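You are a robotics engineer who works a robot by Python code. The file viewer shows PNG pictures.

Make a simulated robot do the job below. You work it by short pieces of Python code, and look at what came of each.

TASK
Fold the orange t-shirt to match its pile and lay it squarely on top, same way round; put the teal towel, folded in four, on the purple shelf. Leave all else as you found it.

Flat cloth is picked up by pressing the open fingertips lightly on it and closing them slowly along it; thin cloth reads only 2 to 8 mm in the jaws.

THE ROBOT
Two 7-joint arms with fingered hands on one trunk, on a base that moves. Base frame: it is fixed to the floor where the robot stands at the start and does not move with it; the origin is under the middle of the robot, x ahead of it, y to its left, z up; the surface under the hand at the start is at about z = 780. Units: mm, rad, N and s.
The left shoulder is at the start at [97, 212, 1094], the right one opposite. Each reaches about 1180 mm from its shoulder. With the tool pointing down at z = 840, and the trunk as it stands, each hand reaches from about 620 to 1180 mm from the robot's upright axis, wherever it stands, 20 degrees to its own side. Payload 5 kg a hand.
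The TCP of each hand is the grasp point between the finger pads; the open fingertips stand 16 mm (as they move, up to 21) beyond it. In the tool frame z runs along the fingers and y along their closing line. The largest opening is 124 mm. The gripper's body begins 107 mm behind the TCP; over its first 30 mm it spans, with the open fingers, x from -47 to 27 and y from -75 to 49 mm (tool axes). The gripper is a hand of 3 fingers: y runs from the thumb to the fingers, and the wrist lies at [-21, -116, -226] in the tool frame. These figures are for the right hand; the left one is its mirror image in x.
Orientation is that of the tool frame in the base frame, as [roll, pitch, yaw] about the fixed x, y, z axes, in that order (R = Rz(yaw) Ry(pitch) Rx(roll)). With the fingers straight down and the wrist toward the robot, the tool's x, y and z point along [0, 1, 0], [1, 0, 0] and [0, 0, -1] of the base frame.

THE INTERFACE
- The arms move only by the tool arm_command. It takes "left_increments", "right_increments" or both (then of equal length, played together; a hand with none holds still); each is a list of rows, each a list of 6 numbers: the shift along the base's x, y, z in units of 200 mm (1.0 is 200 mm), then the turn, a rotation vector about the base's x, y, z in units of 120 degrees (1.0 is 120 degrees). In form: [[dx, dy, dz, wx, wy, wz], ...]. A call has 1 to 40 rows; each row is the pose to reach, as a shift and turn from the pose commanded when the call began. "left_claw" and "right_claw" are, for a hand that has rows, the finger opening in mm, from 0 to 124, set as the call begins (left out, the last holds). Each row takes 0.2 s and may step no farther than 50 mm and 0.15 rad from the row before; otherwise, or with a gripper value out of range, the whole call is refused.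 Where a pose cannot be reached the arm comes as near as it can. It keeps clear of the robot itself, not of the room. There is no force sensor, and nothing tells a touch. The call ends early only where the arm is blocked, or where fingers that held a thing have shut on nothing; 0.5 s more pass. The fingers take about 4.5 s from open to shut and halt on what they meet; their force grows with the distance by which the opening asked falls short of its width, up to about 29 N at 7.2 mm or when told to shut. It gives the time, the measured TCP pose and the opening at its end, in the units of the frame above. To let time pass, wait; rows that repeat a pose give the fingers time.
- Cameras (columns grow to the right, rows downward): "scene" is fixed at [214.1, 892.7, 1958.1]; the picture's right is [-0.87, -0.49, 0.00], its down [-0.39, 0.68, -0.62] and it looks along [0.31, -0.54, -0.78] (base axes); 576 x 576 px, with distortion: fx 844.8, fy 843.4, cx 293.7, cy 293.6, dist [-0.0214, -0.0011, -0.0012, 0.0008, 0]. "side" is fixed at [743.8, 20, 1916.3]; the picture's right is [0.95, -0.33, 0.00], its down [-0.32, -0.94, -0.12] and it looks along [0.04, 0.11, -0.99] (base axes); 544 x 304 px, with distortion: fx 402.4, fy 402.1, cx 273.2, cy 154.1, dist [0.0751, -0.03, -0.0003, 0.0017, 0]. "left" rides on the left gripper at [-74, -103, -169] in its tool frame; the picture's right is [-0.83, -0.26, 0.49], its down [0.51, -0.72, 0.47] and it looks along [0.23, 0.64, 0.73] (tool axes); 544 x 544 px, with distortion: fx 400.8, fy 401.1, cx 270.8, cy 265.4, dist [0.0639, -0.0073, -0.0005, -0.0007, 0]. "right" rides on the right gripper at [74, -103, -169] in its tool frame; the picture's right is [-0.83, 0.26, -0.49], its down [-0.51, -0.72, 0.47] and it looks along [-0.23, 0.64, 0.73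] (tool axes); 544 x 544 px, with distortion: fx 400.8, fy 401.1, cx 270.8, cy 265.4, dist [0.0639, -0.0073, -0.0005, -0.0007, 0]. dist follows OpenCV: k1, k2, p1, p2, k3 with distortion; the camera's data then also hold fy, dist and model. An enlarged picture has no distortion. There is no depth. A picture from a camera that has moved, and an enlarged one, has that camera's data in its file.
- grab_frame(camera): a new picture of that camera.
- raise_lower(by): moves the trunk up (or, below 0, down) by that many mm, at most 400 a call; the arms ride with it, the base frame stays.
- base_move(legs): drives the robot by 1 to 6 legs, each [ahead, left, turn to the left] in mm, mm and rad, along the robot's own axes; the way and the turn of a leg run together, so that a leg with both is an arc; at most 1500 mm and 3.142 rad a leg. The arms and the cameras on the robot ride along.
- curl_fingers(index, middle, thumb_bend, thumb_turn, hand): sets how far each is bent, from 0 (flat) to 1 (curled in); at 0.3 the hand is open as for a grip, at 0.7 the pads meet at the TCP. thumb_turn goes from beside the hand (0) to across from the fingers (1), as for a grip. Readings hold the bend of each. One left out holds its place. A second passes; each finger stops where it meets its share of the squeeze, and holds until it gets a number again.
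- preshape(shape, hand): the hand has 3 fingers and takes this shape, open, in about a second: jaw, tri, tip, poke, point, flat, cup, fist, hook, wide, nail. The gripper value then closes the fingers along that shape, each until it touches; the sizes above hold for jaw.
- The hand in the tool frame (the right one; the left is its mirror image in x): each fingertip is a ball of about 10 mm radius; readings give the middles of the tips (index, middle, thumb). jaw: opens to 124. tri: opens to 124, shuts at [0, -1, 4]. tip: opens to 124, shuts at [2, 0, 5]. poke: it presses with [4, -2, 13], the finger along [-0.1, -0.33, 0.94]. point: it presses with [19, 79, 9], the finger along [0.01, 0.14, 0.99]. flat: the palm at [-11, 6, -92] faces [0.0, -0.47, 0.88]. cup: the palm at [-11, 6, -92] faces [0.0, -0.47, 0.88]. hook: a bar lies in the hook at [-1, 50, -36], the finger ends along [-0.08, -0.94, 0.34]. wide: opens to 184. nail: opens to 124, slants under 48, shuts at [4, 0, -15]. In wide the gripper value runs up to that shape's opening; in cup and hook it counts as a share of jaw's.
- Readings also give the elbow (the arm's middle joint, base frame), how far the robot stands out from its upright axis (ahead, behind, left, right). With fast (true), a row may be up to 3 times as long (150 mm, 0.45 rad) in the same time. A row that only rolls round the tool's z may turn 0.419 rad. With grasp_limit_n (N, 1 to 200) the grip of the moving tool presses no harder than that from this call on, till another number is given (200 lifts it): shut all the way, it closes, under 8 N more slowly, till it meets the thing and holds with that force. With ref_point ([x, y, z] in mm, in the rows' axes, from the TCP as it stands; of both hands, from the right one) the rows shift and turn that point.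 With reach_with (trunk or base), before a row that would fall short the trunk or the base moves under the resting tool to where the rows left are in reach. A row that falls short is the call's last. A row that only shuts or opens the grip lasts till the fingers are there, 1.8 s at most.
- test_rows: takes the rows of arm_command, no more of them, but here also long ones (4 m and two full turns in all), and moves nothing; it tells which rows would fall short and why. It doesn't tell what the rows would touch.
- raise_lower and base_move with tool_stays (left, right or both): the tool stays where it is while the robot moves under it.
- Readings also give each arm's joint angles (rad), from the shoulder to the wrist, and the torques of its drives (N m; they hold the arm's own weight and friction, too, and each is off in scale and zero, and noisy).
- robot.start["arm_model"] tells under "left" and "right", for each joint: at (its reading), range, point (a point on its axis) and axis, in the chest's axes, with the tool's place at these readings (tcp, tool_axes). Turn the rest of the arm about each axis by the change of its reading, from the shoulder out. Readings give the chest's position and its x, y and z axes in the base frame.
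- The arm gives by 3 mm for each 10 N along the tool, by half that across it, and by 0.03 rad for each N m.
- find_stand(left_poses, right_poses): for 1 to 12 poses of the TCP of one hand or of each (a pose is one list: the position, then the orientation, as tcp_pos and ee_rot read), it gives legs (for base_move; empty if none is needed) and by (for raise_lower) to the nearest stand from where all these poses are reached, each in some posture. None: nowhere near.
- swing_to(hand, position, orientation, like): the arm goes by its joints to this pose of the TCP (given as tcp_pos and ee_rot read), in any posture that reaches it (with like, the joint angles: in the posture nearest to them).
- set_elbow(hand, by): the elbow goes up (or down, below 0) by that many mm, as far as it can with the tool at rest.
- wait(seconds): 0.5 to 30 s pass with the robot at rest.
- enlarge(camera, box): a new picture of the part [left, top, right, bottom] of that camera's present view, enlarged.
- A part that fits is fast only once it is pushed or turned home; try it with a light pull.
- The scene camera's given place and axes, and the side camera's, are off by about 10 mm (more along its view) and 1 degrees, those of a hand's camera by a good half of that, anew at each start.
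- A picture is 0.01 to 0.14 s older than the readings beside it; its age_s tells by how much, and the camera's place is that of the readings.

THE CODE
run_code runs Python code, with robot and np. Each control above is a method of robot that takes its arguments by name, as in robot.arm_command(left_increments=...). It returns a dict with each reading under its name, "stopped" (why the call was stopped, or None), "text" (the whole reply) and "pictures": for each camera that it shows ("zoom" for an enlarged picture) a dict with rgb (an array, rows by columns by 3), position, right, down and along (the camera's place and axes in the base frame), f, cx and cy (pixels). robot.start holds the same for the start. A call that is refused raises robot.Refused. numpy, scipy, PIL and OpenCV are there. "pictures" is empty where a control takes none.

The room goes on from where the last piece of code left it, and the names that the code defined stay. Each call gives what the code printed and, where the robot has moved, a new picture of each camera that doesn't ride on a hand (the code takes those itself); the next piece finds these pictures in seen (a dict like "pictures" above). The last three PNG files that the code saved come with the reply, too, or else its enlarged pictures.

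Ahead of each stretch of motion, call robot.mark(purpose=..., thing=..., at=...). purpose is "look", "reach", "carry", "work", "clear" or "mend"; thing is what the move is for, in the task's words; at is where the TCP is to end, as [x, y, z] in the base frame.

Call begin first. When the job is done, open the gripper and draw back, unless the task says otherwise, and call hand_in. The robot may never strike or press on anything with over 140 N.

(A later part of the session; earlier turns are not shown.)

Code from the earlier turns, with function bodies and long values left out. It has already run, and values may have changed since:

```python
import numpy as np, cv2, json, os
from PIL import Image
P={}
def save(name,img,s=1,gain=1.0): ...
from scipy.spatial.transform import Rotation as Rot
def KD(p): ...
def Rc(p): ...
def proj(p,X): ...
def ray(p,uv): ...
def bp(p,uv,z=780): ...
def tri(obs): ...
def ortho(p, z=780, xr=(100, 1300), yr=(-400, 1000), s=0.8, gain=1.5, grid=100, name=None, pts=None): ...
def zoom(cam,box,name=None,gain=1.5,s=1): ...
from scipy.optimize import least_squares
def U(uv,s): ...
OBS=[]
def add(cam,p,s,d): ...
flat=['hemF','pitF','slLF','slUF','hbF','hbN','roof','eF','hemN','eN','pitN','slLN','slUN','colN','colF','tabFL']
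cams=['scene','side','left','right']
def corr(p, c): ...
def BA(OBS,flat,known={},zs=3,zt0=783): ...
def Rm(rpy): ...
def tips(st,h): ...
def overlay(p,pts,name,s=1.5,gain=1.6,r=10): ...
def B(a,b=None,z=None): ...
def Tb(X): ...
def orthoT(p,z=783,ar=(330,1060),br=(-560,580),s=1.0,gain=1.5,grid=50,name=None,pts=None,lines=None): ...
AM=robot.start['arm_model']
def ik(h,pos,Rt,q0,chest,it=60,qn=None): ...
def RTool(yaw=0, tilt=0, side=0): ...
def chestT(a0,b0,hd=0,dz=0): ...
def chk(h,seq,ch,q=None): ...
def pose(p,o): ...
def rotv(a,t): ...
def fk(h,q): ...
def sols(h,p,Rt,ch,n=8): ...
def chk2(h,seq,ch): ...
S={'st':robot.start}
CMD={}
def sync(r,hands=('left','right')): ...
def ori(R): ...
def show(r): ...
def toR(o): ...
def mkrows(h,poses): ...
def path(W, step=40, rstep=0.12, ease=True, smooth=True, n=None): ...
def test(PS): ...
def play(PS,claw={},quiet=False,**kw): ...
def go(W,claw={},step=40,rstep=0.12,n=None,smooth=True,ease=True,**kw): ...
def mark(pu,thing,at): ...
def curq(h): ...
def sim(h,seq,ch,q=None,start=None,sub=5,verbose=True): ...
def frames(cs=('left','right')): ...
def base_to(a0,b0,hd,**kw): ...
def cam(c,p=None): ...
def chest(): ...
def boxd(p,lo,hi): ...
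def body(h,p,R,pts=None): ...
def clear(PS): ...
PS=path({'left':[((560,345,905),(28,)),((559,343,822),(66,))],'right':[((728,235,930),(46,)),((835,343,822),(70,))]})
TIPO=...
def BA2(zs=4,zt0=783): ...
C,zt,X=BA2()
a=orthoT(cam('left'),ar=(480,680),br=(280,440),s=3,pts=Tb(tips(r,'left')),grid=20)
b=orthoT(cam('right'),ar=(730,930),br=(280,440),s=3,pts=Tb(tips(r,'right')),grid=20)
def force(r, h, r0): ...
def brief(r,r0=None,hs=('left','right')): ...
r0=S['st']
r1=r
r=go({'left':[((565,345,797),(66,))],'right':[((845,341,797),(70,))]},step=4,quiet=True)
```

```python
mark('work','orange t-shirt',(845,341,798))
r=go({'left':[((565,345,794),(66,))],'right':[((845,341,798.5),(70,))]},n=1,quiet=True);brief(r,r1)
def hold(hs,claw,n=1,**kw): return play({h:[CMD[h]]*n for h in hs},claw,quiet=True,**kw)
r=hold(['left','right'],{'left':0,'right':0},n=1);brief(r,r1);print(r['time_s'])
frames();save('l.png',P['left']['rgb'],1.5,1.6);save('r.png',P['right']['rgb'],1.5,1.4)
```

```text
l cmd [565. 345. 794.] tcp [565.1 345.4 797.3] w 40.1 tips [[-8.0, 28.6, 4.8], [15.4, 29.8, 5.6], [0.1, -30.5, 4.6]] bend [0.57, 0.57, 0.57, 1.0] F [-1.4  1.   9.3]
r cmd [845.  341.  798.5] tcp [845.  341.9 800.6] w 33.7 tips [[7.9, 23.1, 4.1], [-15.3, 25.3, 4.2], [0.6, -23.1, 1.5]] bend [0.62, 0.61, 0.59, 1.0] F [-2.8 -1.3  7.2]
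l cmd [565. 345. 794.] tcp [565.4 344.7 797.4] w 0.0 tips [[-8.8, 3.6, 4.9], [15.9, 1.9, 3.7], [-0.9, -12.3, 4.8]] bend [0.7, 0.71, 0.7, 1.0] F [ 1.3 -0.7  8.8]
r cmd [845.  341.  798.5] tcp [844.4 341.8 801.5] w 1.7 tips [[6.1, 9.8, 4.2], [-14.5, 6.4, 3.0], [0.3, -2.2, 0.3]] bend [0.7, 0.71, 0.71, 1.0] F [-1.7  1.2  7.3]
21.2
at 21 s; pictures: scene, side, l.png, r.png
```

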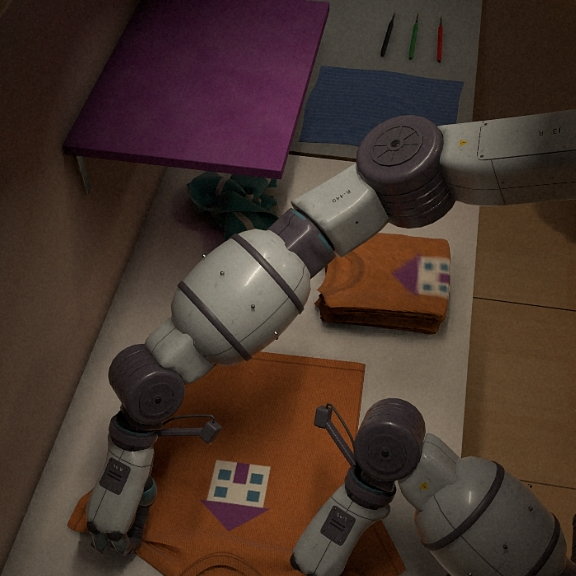

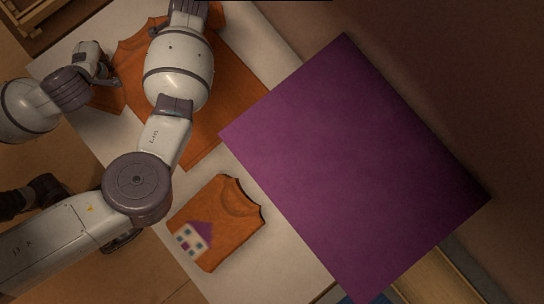

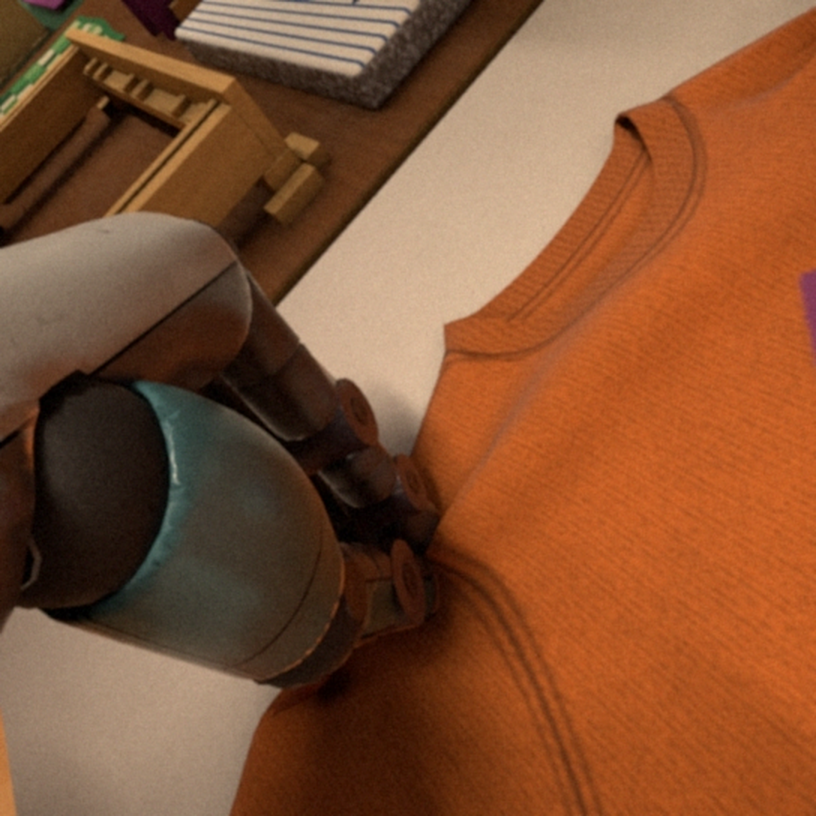

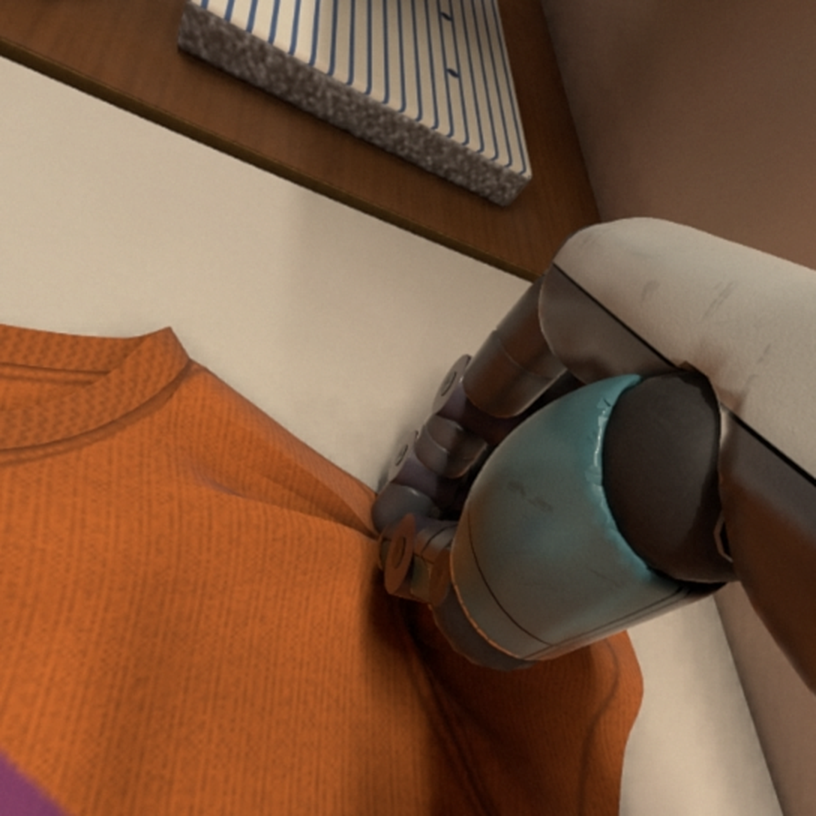

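```python
mark('work','orange t-shirt',(843,325,920))
r=go({'left':[((566,343,830),(66,)),((567,330,920),(60,8))],'right':[((845,340,830),(70,)),((843,322,920),(64,8))]},step=22);brief(r)
frames();save('l.png',P['left']['rgb'],1.5,1.6);save('r.png',P['right']['rgb'],1.5,1.4)
```

```text
l tcp [567.4 330.4 920. ] ori [60.2  7.7  0.2] w 0.0 elb [155. 372. 868.] q [ 0.36 -0.05 -0.45  2.18 -0.89 -2.02  0.99] tq [21.7 -9.8 -0.9 14.  -2.   0.7  0.8]
r tcp [843.  322.3 920.3] ori [64.2  7.8 -0.1] w 0.0 elb [ 527. -147. 1247.] q [ 1.65  0.35 -1.73  1.3   1.66 -0.54 -0.29] tq [66.9 -3.4 18.6 -1.8  0.4  1.9  0.3]
l cmd [567. 330. 920.] tcp [567.4 330.4 920. ] w 0.0 tips [[-8.8, 3.6, 4.9], [15.9, 1.9, 3.7], [0.3, -12.0, 3.9]] bend [0.7, 0.72, 0.7, 1.0] F 
r cmd [843. 322. 920.] tcp [843.  322.3 920.3] w 0.0 tips [[10.7, 1.9, 2.8], [-16.7, 5.2, 3.6], [-1.3, 5.0, -2.1]] bend [0.72, 0.71, 0.77, 1.0] F
at 23 s; pictures: scene, side, l.png, r.png
```

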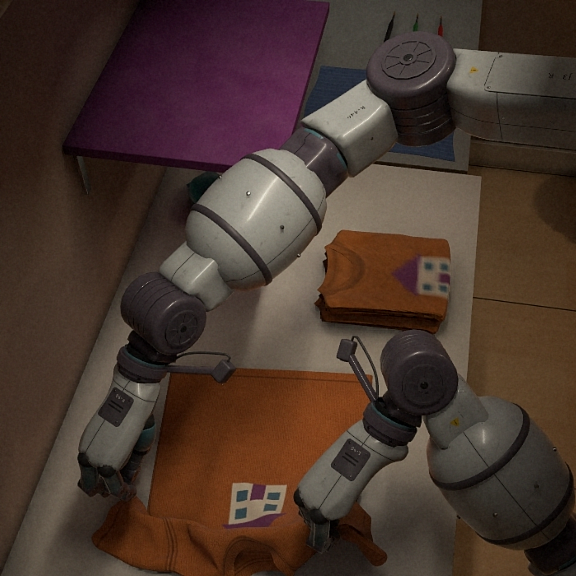

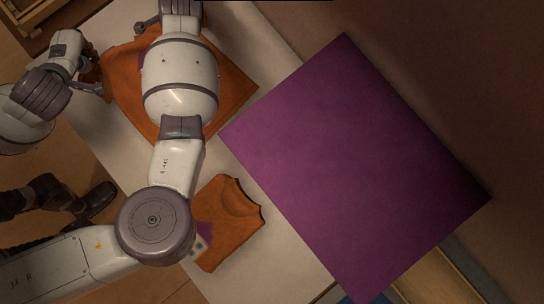

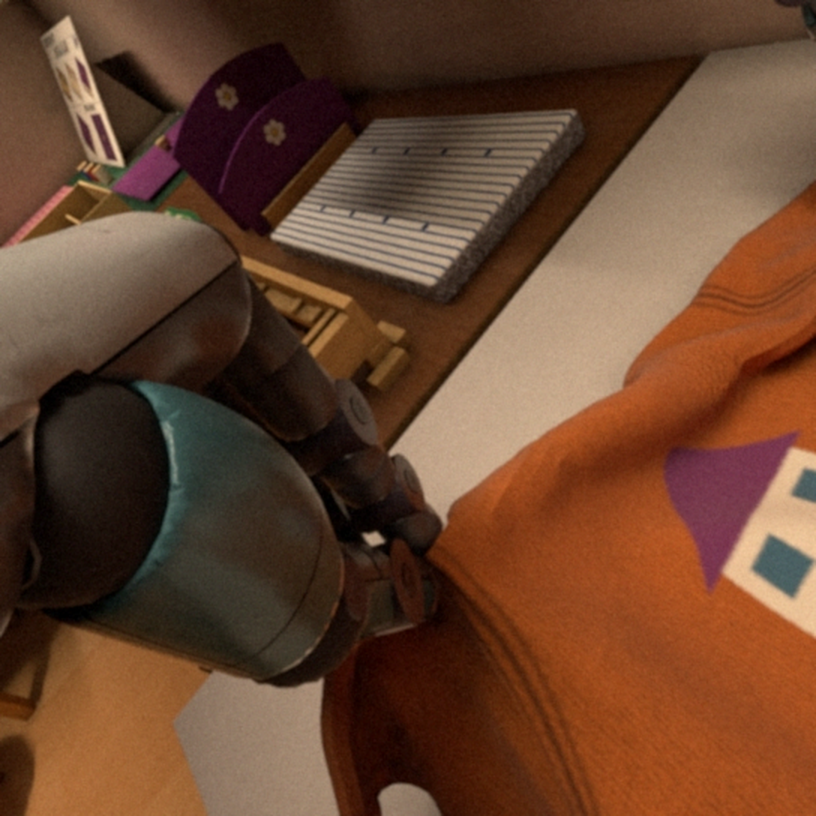

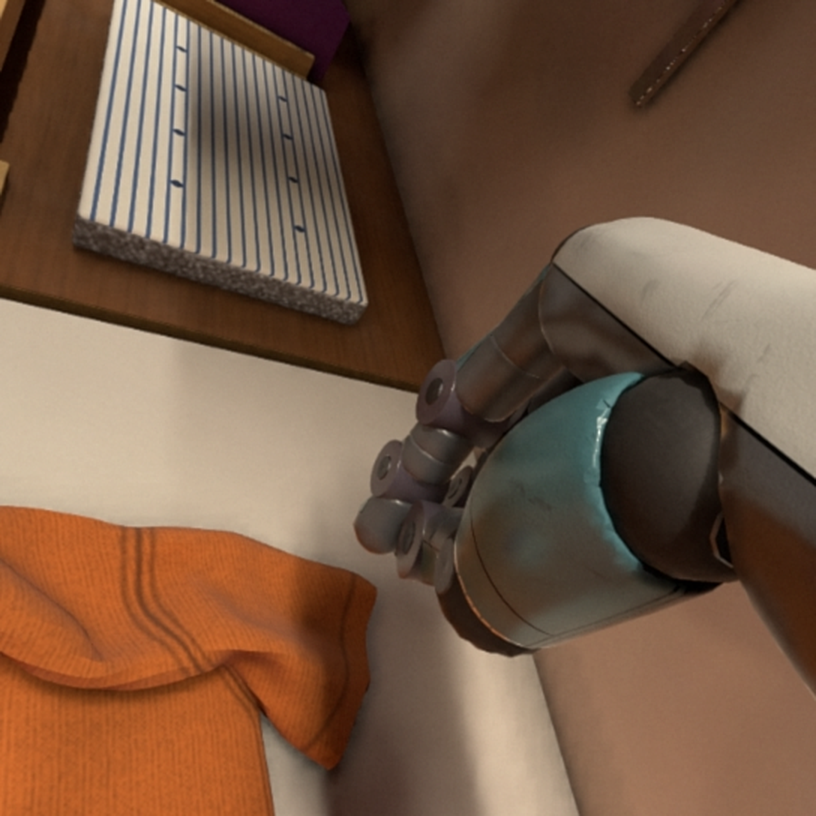

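```python
frames(('scene','side','left','right'))
a=orthoT(cam('right'),z=790,ar=(600,1010),br=(100,510),s=1.6,grid=50)
b=orthoT(cam('scene'),z=790,ar=(600,1010),br=(100,510),s=1.6,grid=50)
Image.fromarray(np.hstack([a,b])).save('a.png')
z=zoom('scene',[70,340,410,576],'b.png',1.7,1.7)
orthoT(cam('scene'),z=786,name='c.png')
```

```text
at 25 s; pictures: a.png, b.png, c.png
```

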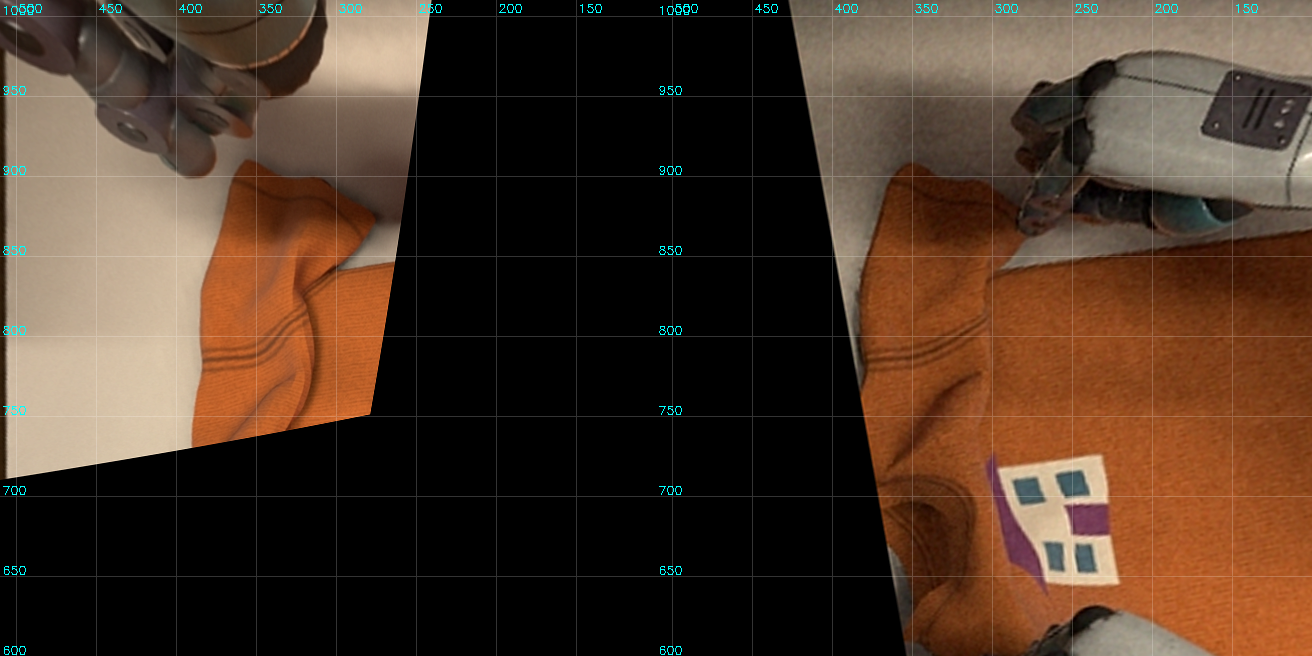

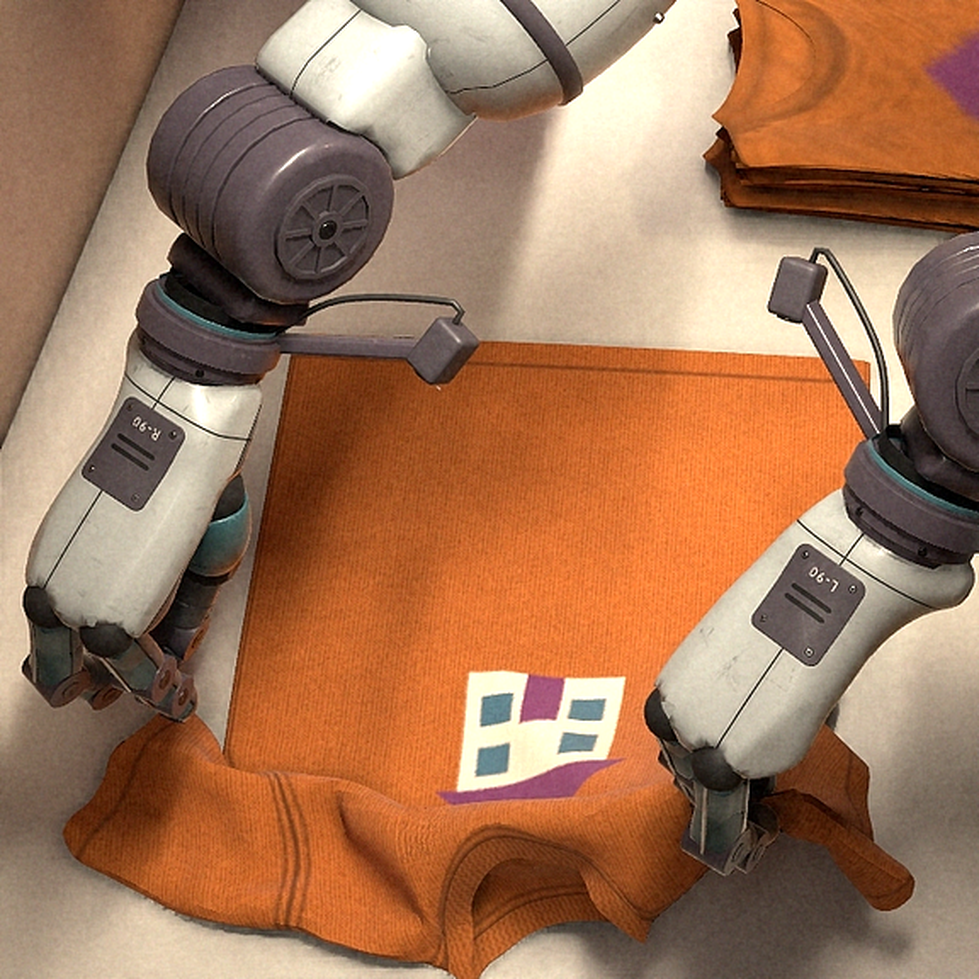

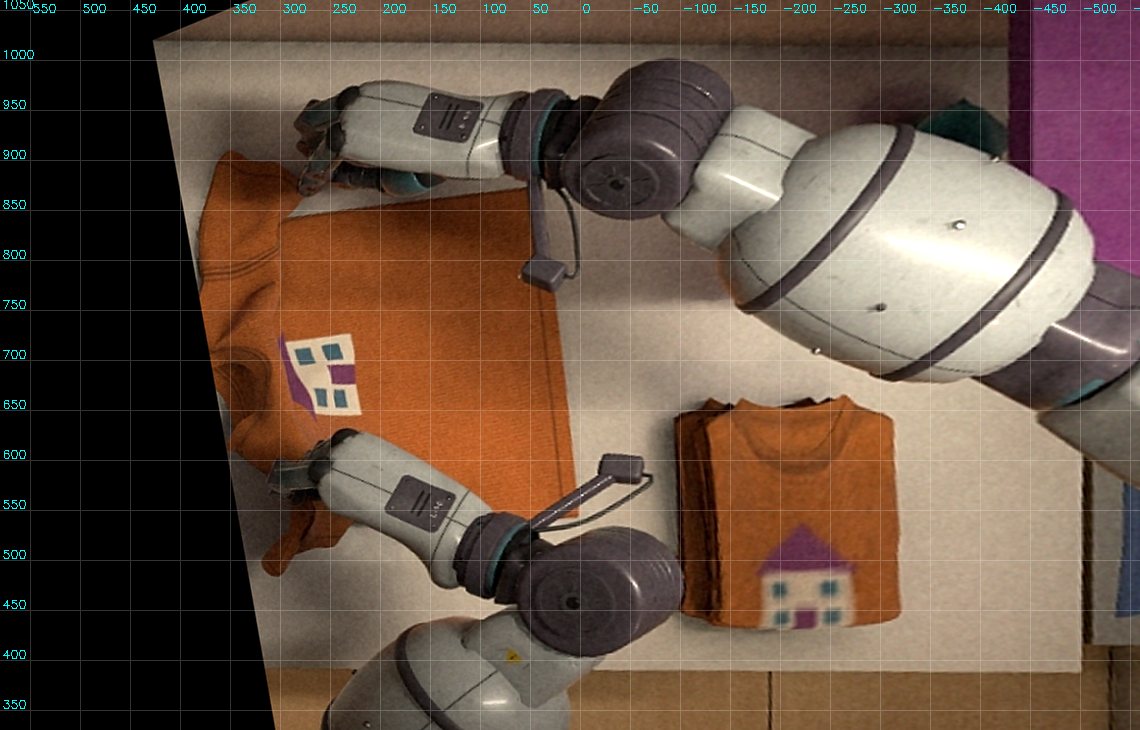

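```python
PS=path({'right':[((806,352,860),(76,2)),((792,357,815),(80,))]},step=25)
clear(PS)
mark('mend','orange t-shirt',(792,357,799))
r=play(PS,{'right':42});r0=r;brief(r,None,['right'])
frames(('right',));orthoT(cam('right'),z=787,ar=(700,900),br=(280,440),s=3,pts=Tb(tips(r,'right')),grid=20,name='a.png');save('r.png',P['right']['rgb'],1.5,1.4)
```

```text
right rows 7 ikerr 0 margin 0.62 shelf 24 @ 0 wall 112
arms apart 20 @ 6
l tcp [567.2 330.4 920.1] ori [60.2  7.7  0.2] w 0.0 elb [156. 373. 868.] q [ 0.36 -0.04 -0.45  2.18 -0.89 -2.02  0.99] tq [ 21.8 -10.1   0.2  13.8  -1.8   0.8   0.8]
r tcp [792.8 357.9 815.3] ori [80.1 -0.   0.2] w 43.2 elb [ 525.  -81. 1184.] q [ 1.52  0.21 -1.7   1.12  1.78 -0.7  -0.68] tq [67.4 -3.8 14.5 -0.4  0.8  1.4  0.2]
r cmd [792. 357. 815.] tcp [792.8 357.9 815.3] w 43.2 tips [[8.4, 29.6, 4.7], [-15.4, 31.1, 4.3], [-1.3, -32.7, 3.9]] bend [0.56, 0.56, 0.55, 1.0] F
at 27 s; pictures: scene, side, a.png, r.png
```

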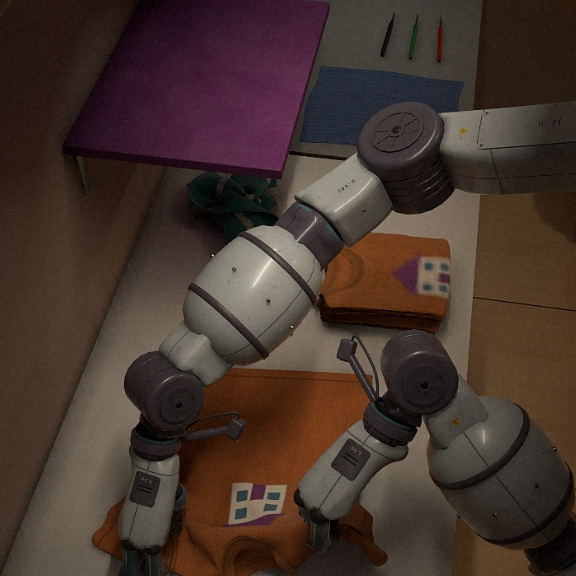

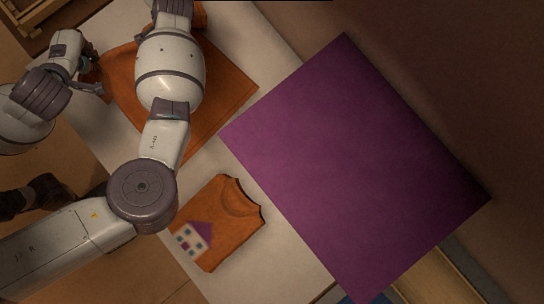

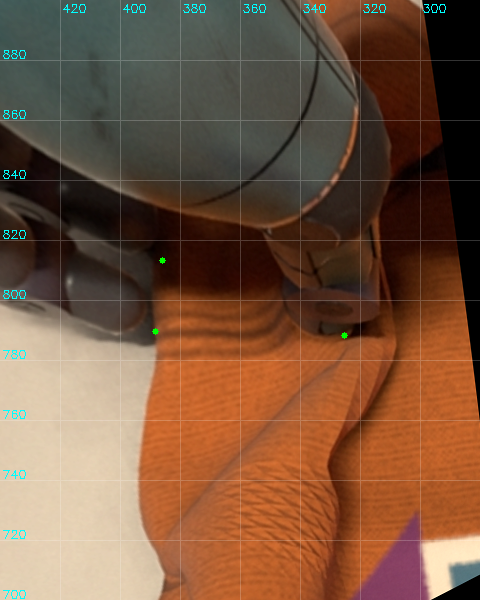

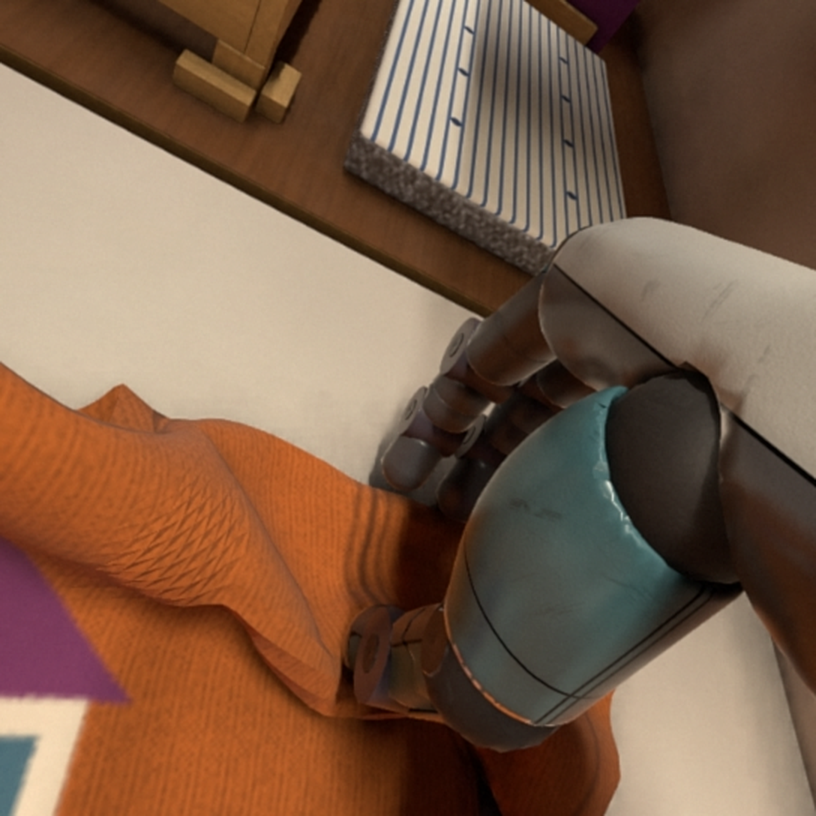

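```python
def touch(tg,want=1.6,maxn=4,zmin=790):
    # tg: {hand:(pos,ori)}; goes down to pos, then on till the arm gives by about `want` mm
    r=go({h:[tg[h]] for h in tg},step=8,quiet=True)
    for k in range(maxn):
        W={}
        for h in tg:
            p,R=CMD[h];g=Tb(r[h+'_tcp_pos'])[2]-p[2]
            if g<want-0.6 and p[2]>zmin: W[h]=[(p-[0,0,min(want+0.7,want-g+0.5) if g<0.6 else want-g],R)]
        print({h:(round(CMD[h][0][2],1),round(Tb(r[h+'_tcp_pos'])[2],1)) for h in tg})
        if not W: break
        r=go(W,n=1,quiet=True)
    return r
r=touch({'right':((792,353,799.5),(80,))});brief(r,r0,['right'])
r=hold(['right'],{'right':0},n=1,grasp_limit_n=7);brief(r,r0,['right']);print(r['time_s'])
frames(('right',));save('r.png',P['right']['rgb'],1.5,1.4)
```

```text
{'right': (np.float64(799.5), np.float64(802.5))}
r cmd [792.  353.  799.5] tcp [792.9 353.8 802.5] w 40.8 tips [[8.7, 30.8, 5.2], [-15.4, 31.1, 4.3], [-0.2, -31.1, 4.6]] bend [0.56, 0.56, 0.57, 1.0] F [ 0.1 -1.   7.5]
r cmd [792.  353.  799.5] tcp [792.7 353.6 802.8] w 0.0 tips [[8.0, 0.7, 3.7], [-15.8, 2.6, 4.7], [-1.0, -18.4, 4.6]] bend [0.7, 0.71, 0.65, 1.0] F [-2.6 -2.6 10.6]
30.9
at 31 s; pictures: scene, side, r.png
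```

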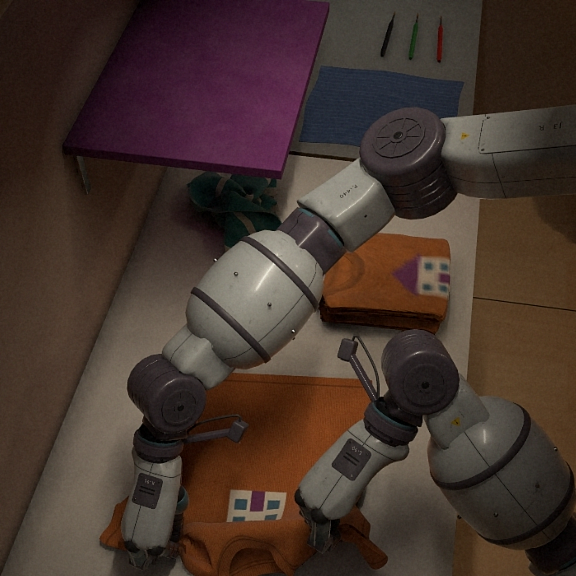

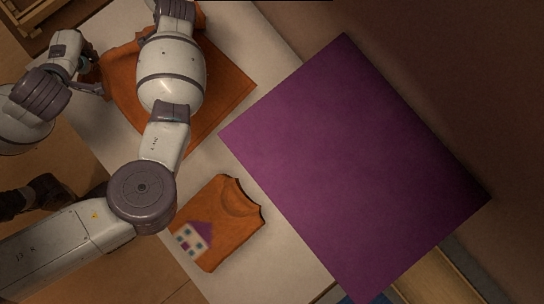

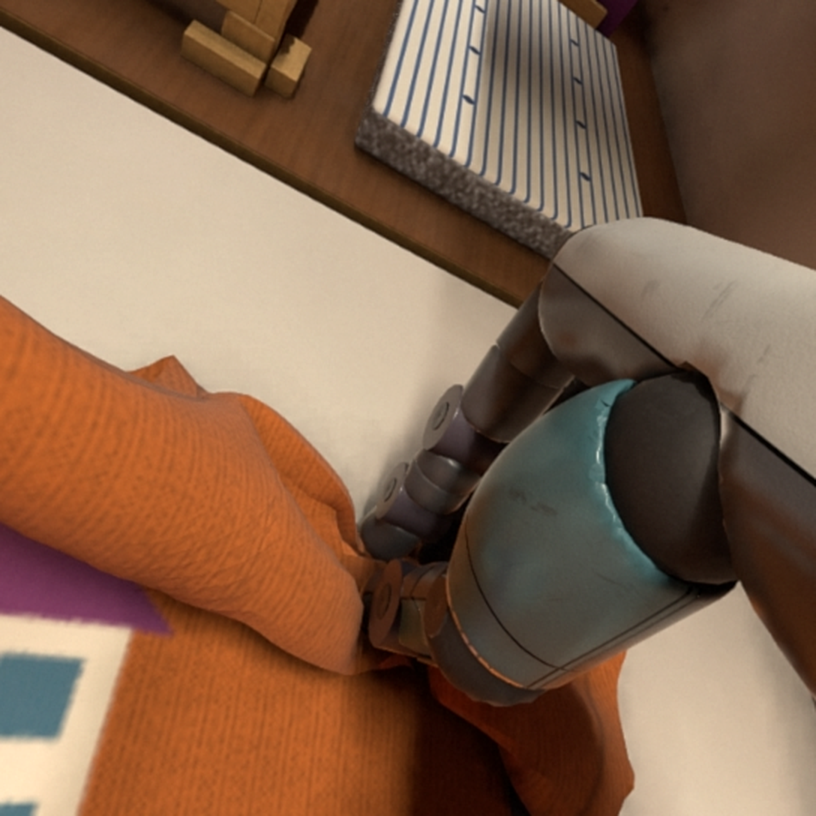

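```python
mark('mend','orange t-shirt',(828,325,920))
r=go({'right':[((794,350,830),(80,)),((828,325,920),(64,8))]},step=18);brief(r)
frames();save('l.png',P['left']['rgb'],1.5,1.6);save('r.png',P['right']['rgb'],1.5,1.4)
z=zoom('scene',[70,340,410,576],'b.png',1.7,1.7)
```

```text
l tcp [567.  330.6 920. ] ori [60.2  7.7  0.2] w 0.0 elb [155. 372. 868.] q [ 0.36 -0.04 -0.45  2.18 -0.89 -2.02  0.99] tq [22.7 -9.  -1.2 13.9 -2.   0.7  0.6]
r tcp [828.6 325.1 920.1] ori [64.2  8.1  0.1] w 0.0 elb [ 525. -155. 1246.] q [ 1.65  0.37 -1.73  1.35  1.61 -0.53 -0.23] tq [67.8 -2.6 19.2 -1.   0.4  1.8  0.1]
l cmd [567. 330. 920.] tcp [567.  330.6 920. ] w 0.0 tips [[-8.8, 3.6, 4.9], [15.9, 1.9, 3.7], [0.3, -12.0, 3.9]] bend [0.7, 0.72, 0.7, 1.0] F 
r cmd [828. 325. 920.] tcp [828.6 325.1 920.1] w 0.0 tips [[10.2, 2.4, 4.9], [-15.3, 1.2, 4.3], [-0.9, -18.1, 4.4]] bend [0.7, 0.71, 0.66, 1.0] F
at 34 s; pictures: scene, side, l.png, r.png, b.png
```

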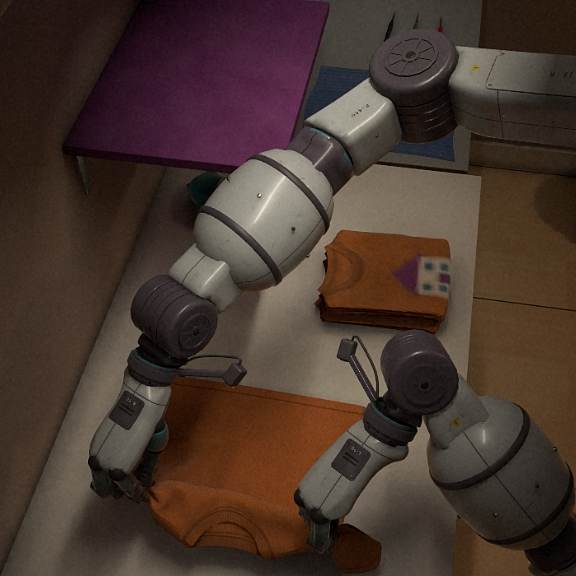

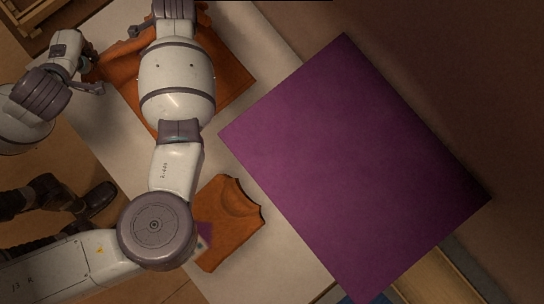

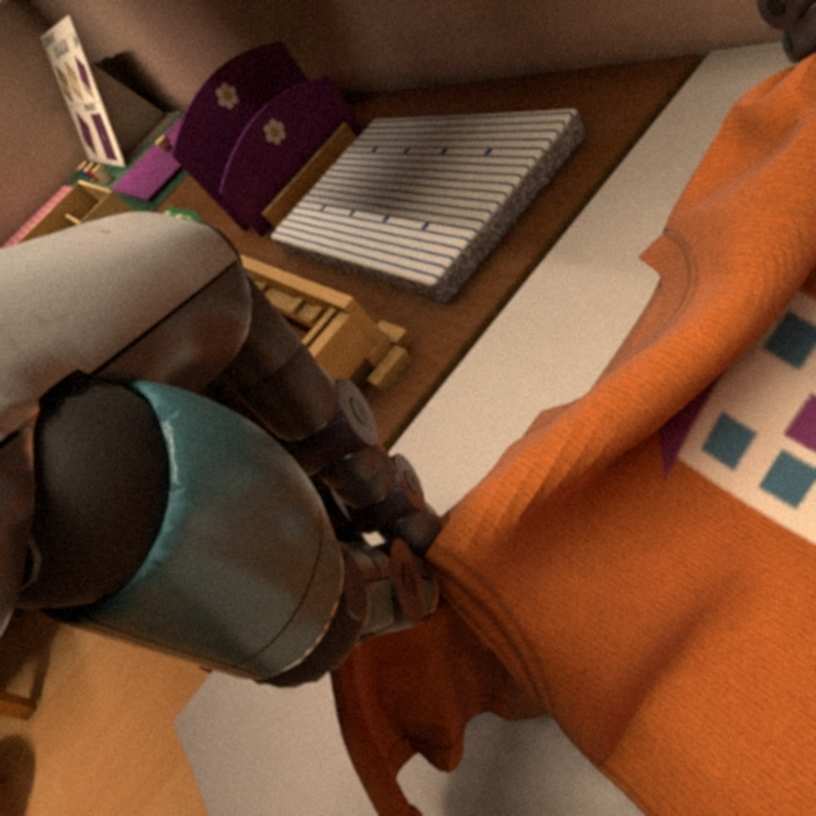

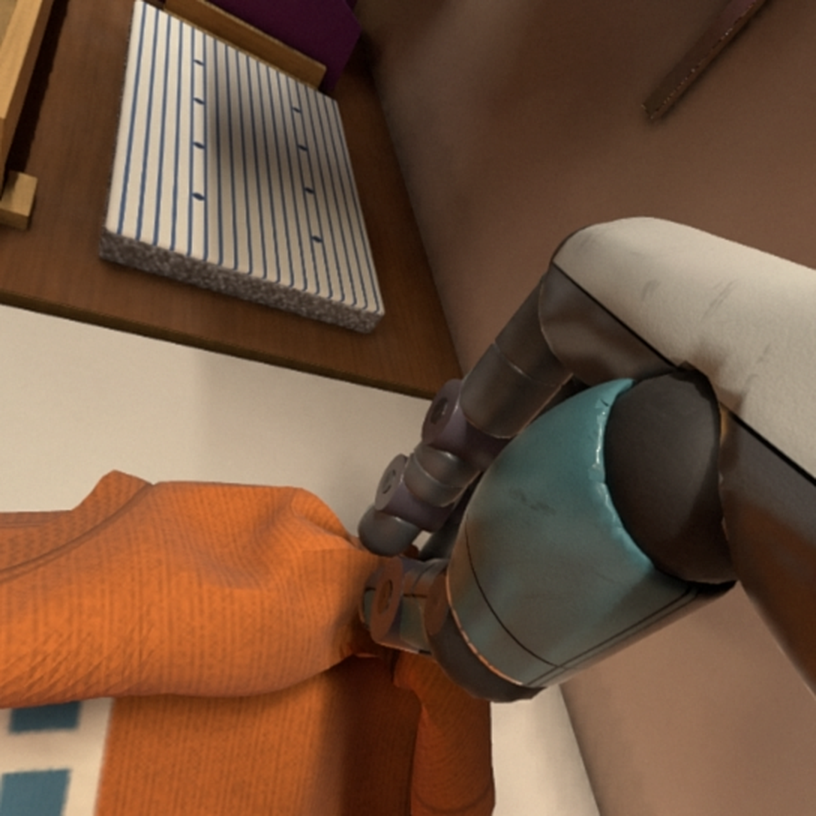

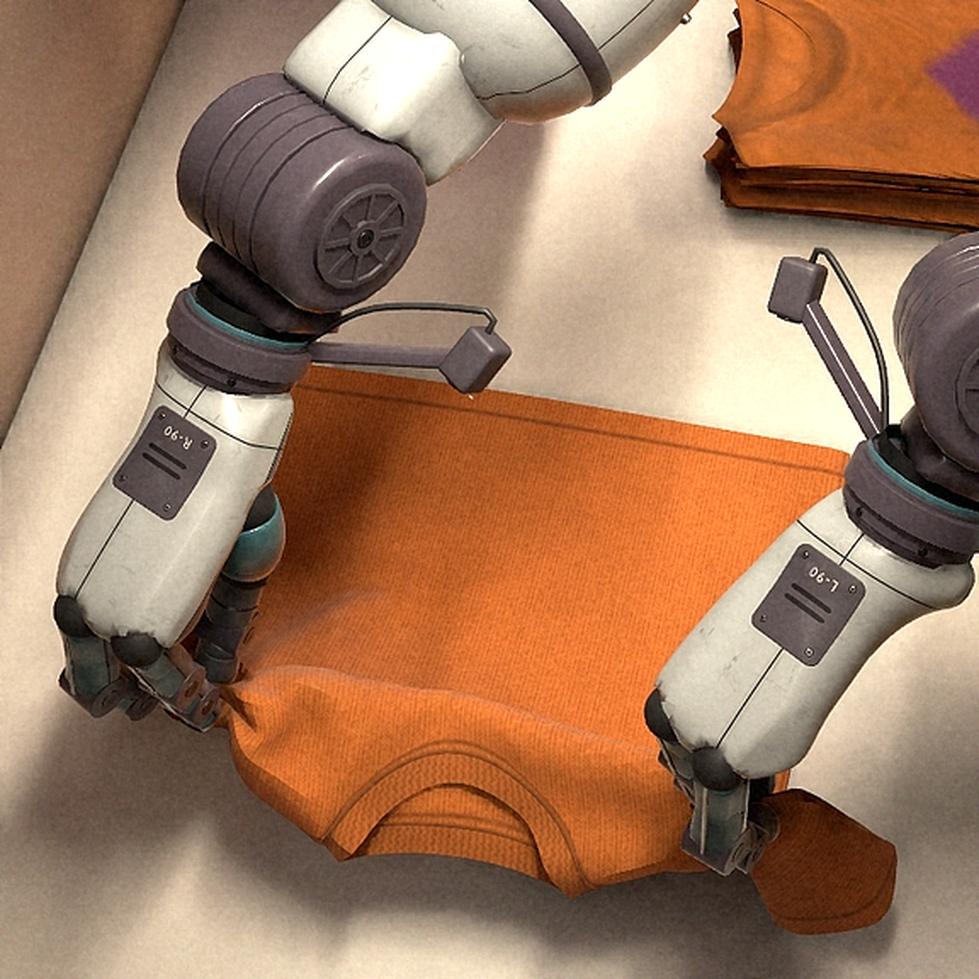

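```python
def pair(c,phi,sep,oL,oR):
    d=np.array([np.cos(np.radians(phi)),np.sin(np.radians(phi)),0])*sep/2
    return (np.array(c)-d,oL),(np.array(c)+d,oR)
def pairs(L): 
    w=[pair(*x) for x in L];return {'left':[a for a,b in w],'right':[b for a,b in w]}
W=pairs([((712,295,1060),-8,264,(42,16),(58,16)),((750,255,1195),-36,266,(24,26),(42,26)),((840,230,1215),-70,268,(6,33),(18,33)),((935,222,1210),-90,268,(-6,36),(6,36))])
PS=path(W,step=30);clear(PS);t=test(PS)
```

```text
left rows 24 ikerr 0 margin 0.09 shelf 246 @ 2 wall 57
right rows 24 ikerr 0 margin 0.65 shelf 9 @ 2 wall 57
arms apart 83 @ 0
every row is in reach
left fingertips at the last pose, as now bent (base frame): [[764.0, 649.0, 1208.0], [756.0, 673.0, 1208.0], [749.0, 655.0, 1200.0]]
right fingertips at the last pose, as now bent (base frame): [[848.0, 414.0, 1207.0], [859.0, 392.0, 1207.0], [838.0, 398.0, 1196.0]]
at 34 s; pictures: scene, side
```

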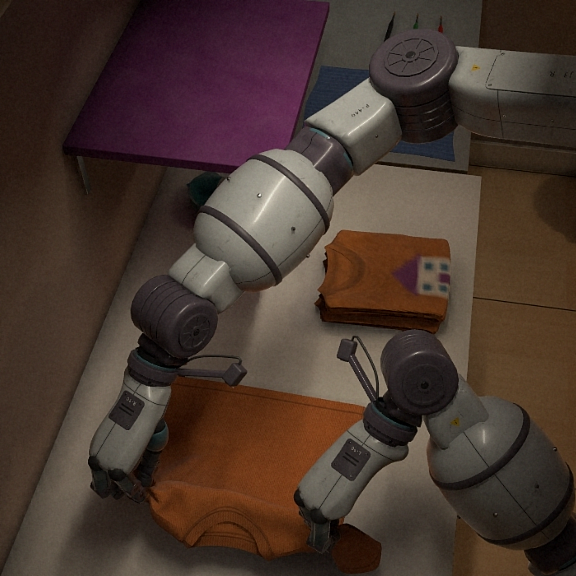

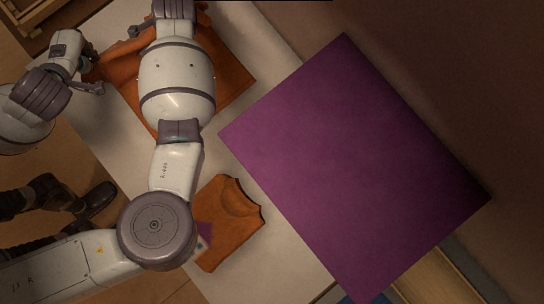

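```python
p=cam('right');v=Tb(ray(p,U((648,118),1.5))[0]);o=Tb(p['position']);print('bracket foot',o+v*(1012-o[0])/v[0])
p=cam('scene');v=Tb(ray(p,(88,193))[0]);o=Tb(p['position']);print('purple bracket foot',o+v*(1012-o[0])/v[0], 'scene cam',o)
SH=([695,-490,1130],[1020,-67,1154])
def ik(h,pos,Rt,q0,chest,it=60,gain=0.03):
    cp,cR=chest
    p=cR.T@(pos-cp);Rg=cR.T@Rt;q=np.array(q0,float);lo,hi=np.array(AM[h]['range']).T
    for k in range(it):
        x,R,pts,ax=fk(h,q)
        e=np.r_[(p-x)/300,Rot.from_matrix(Rg@R.T).as_rotvec()]
        J=np.r_[np.cross(ax,x-pts).T/300,ax.T]
        Ji=J.T@np.linalg.inv(J@J.T+1e-3*np.eye(6))
        u=(q-(lo+hi)/2)/((hi-lo)/2)
        dq=Ji@e+(np.eye(7)-Ji@J)@(-gain*u**9)*(1 if k<it-4 else 0)
        dq*=min(1,0.3/max(1e-9,np.abs(dq).max()));q=np.clip(q+dq,lo,hi)
    x,R,pts,ax=fk(h,q)
    return q,np.linalg.norm(p-x),np.linalg.norm(Rot.from_matrix(Rg@R.T).as_rotvec()),pts@cR.T+cp
W=pairs([((708,312,1060),-6,264,(44,12),(58,12)),((750,262,1195),-36,266,(24,24),(42,24)),((840,230,1215),-70,268,(6,33),(18,33)),((935,222,1210),-90,268,(-6,36),(6,36))])
PS=path(W,step=30);clear(PS)
```

```text
bracket foot [1012.     586.087 1007.214]
purple bracket foot [1012.     -92.909 1036.737] scene cam [ 512.229  769.678 1958.079]
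left rows 24 ikerr 0 margin 0.04 shelf 256 @ 1 wall 57
right rows 24 ikerr 0 margin 0.65 shelf 25 @ 0 wall 57
arms apart 85 @ 0
at 34 s; pictures: none, as the robot has not moved
```

```python
SH2=([680,555,1090],[1020,1100,1400])
def clear(PS):
    ch=chest();bd={}
    for h in('left','right'):
        q=curq(h);lo,hi=np.array(AM[h]['range']).T;bd[h]=[];m=9;we=0;ds=[];dw=[];d2=[]
        for p,R in (PS[h] if h in PS else [CMD[h]]):
            q,e,er,pts=ik(h,p,R,q,ch,it=14);m=min(m,np.minimum(q-lo,hi-q).min());we=max(we,e+300*er)
            b=body(h,p,R,pts);bd[h].append(b);ds.append(min(boxd(c,*SH)-r_ for c,r_ in b));d2.append(min(boxd(c,*SH2)-r_ for c,r_ in b));dw.append(min(1015-c[0]-r_ for c,r_ in b))
        if h in PS: print(h,'rows',len(ds),'ikerr',round(we),'margin',round(m,2),'shelf',round(min(ds)),'@',int(np.argmin(ds)),'shelf2',round(min(d2)),'wall',round(min(dw)),'elb',pts[3].round(0))
    n=max(len(v) for v in bd.values())
    d=[min(np.linalg.norm(c1-c2)-r1-r2 for c1,r1 in bd['left'][min(i,len(bd['left'])-1)] for c2,r2 in bd['right'][min(i,len(bd['right'])-1)]) for i in range(n)]
    print('arms apart',round(min(d)),'@',int(np.argmin(d)))
clear(PS)
mark('work','orange t-shirt',(935,88,1210))
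r=play(PS);brief(r)
frames();save('l.png',P['left']['rgb'],1.5,1.6);save('r.png',P['right']['rgb'],1.5,1.4)
frames(('scene',));save('s.png',P['scene']['rgb'],1.7,1.7)
```

```text
left rows 24 ikerr 0 margin 0.04 shelf 256 @ 1 shelf2 76 wall 64 elb [415. 424. 997.]
right rows 24 ikerr 0 margin 0.65 shelf 25 @ 0 shelf2 198 wall 64 elb [ 449. -311. 1290.]
arms apart 85 @ 0
l tcp [ 935.2  356.9 1210.4] ori [-5.8 36.   0.1] w 0.0 elb [ 417.  519. 1017.] q [ 1.    0.25 -0.24  1.79  0.18 -1.18  0.24] tq [45.5  2.2  9.5 12.8 -1.2  1.5  0.7]
r tcp [ 935.9   88.4 1209.8] ori [ 5.9 36.   0.2] w 0.0 elb [ 449. -311. 1301.] q [ 1.72  0.74 -1.45  1.77  0.33 -0.97  1.28] tq [60.1  0.5 19.4 -1.7 -2.   1.1  0.2]
l cmd [ 935.  356. 1210.] tcp [ 935.2  356.9 1210.4] w 0.0 tips [[-8.8, 3.6, 4.9], [15.9, 1.9, 3.7], [0.8, -11.2, 4.9]] bend [0.7, 0.71, 0.7, 1.0] F 
r cmd [ 935.   88. 1210.] tcp [ 935.9   88.4 1209.8] w 0.0 tips [[10.2, 2.4, 4.9], [-15.3, 1.2, 4.3], [-1.6, -16.7, 3.3]] bend [0.7, 0.71, 0.66, 1.0] F
at 41 s; pictures: scene, side, l.png, r.png, s.png
```

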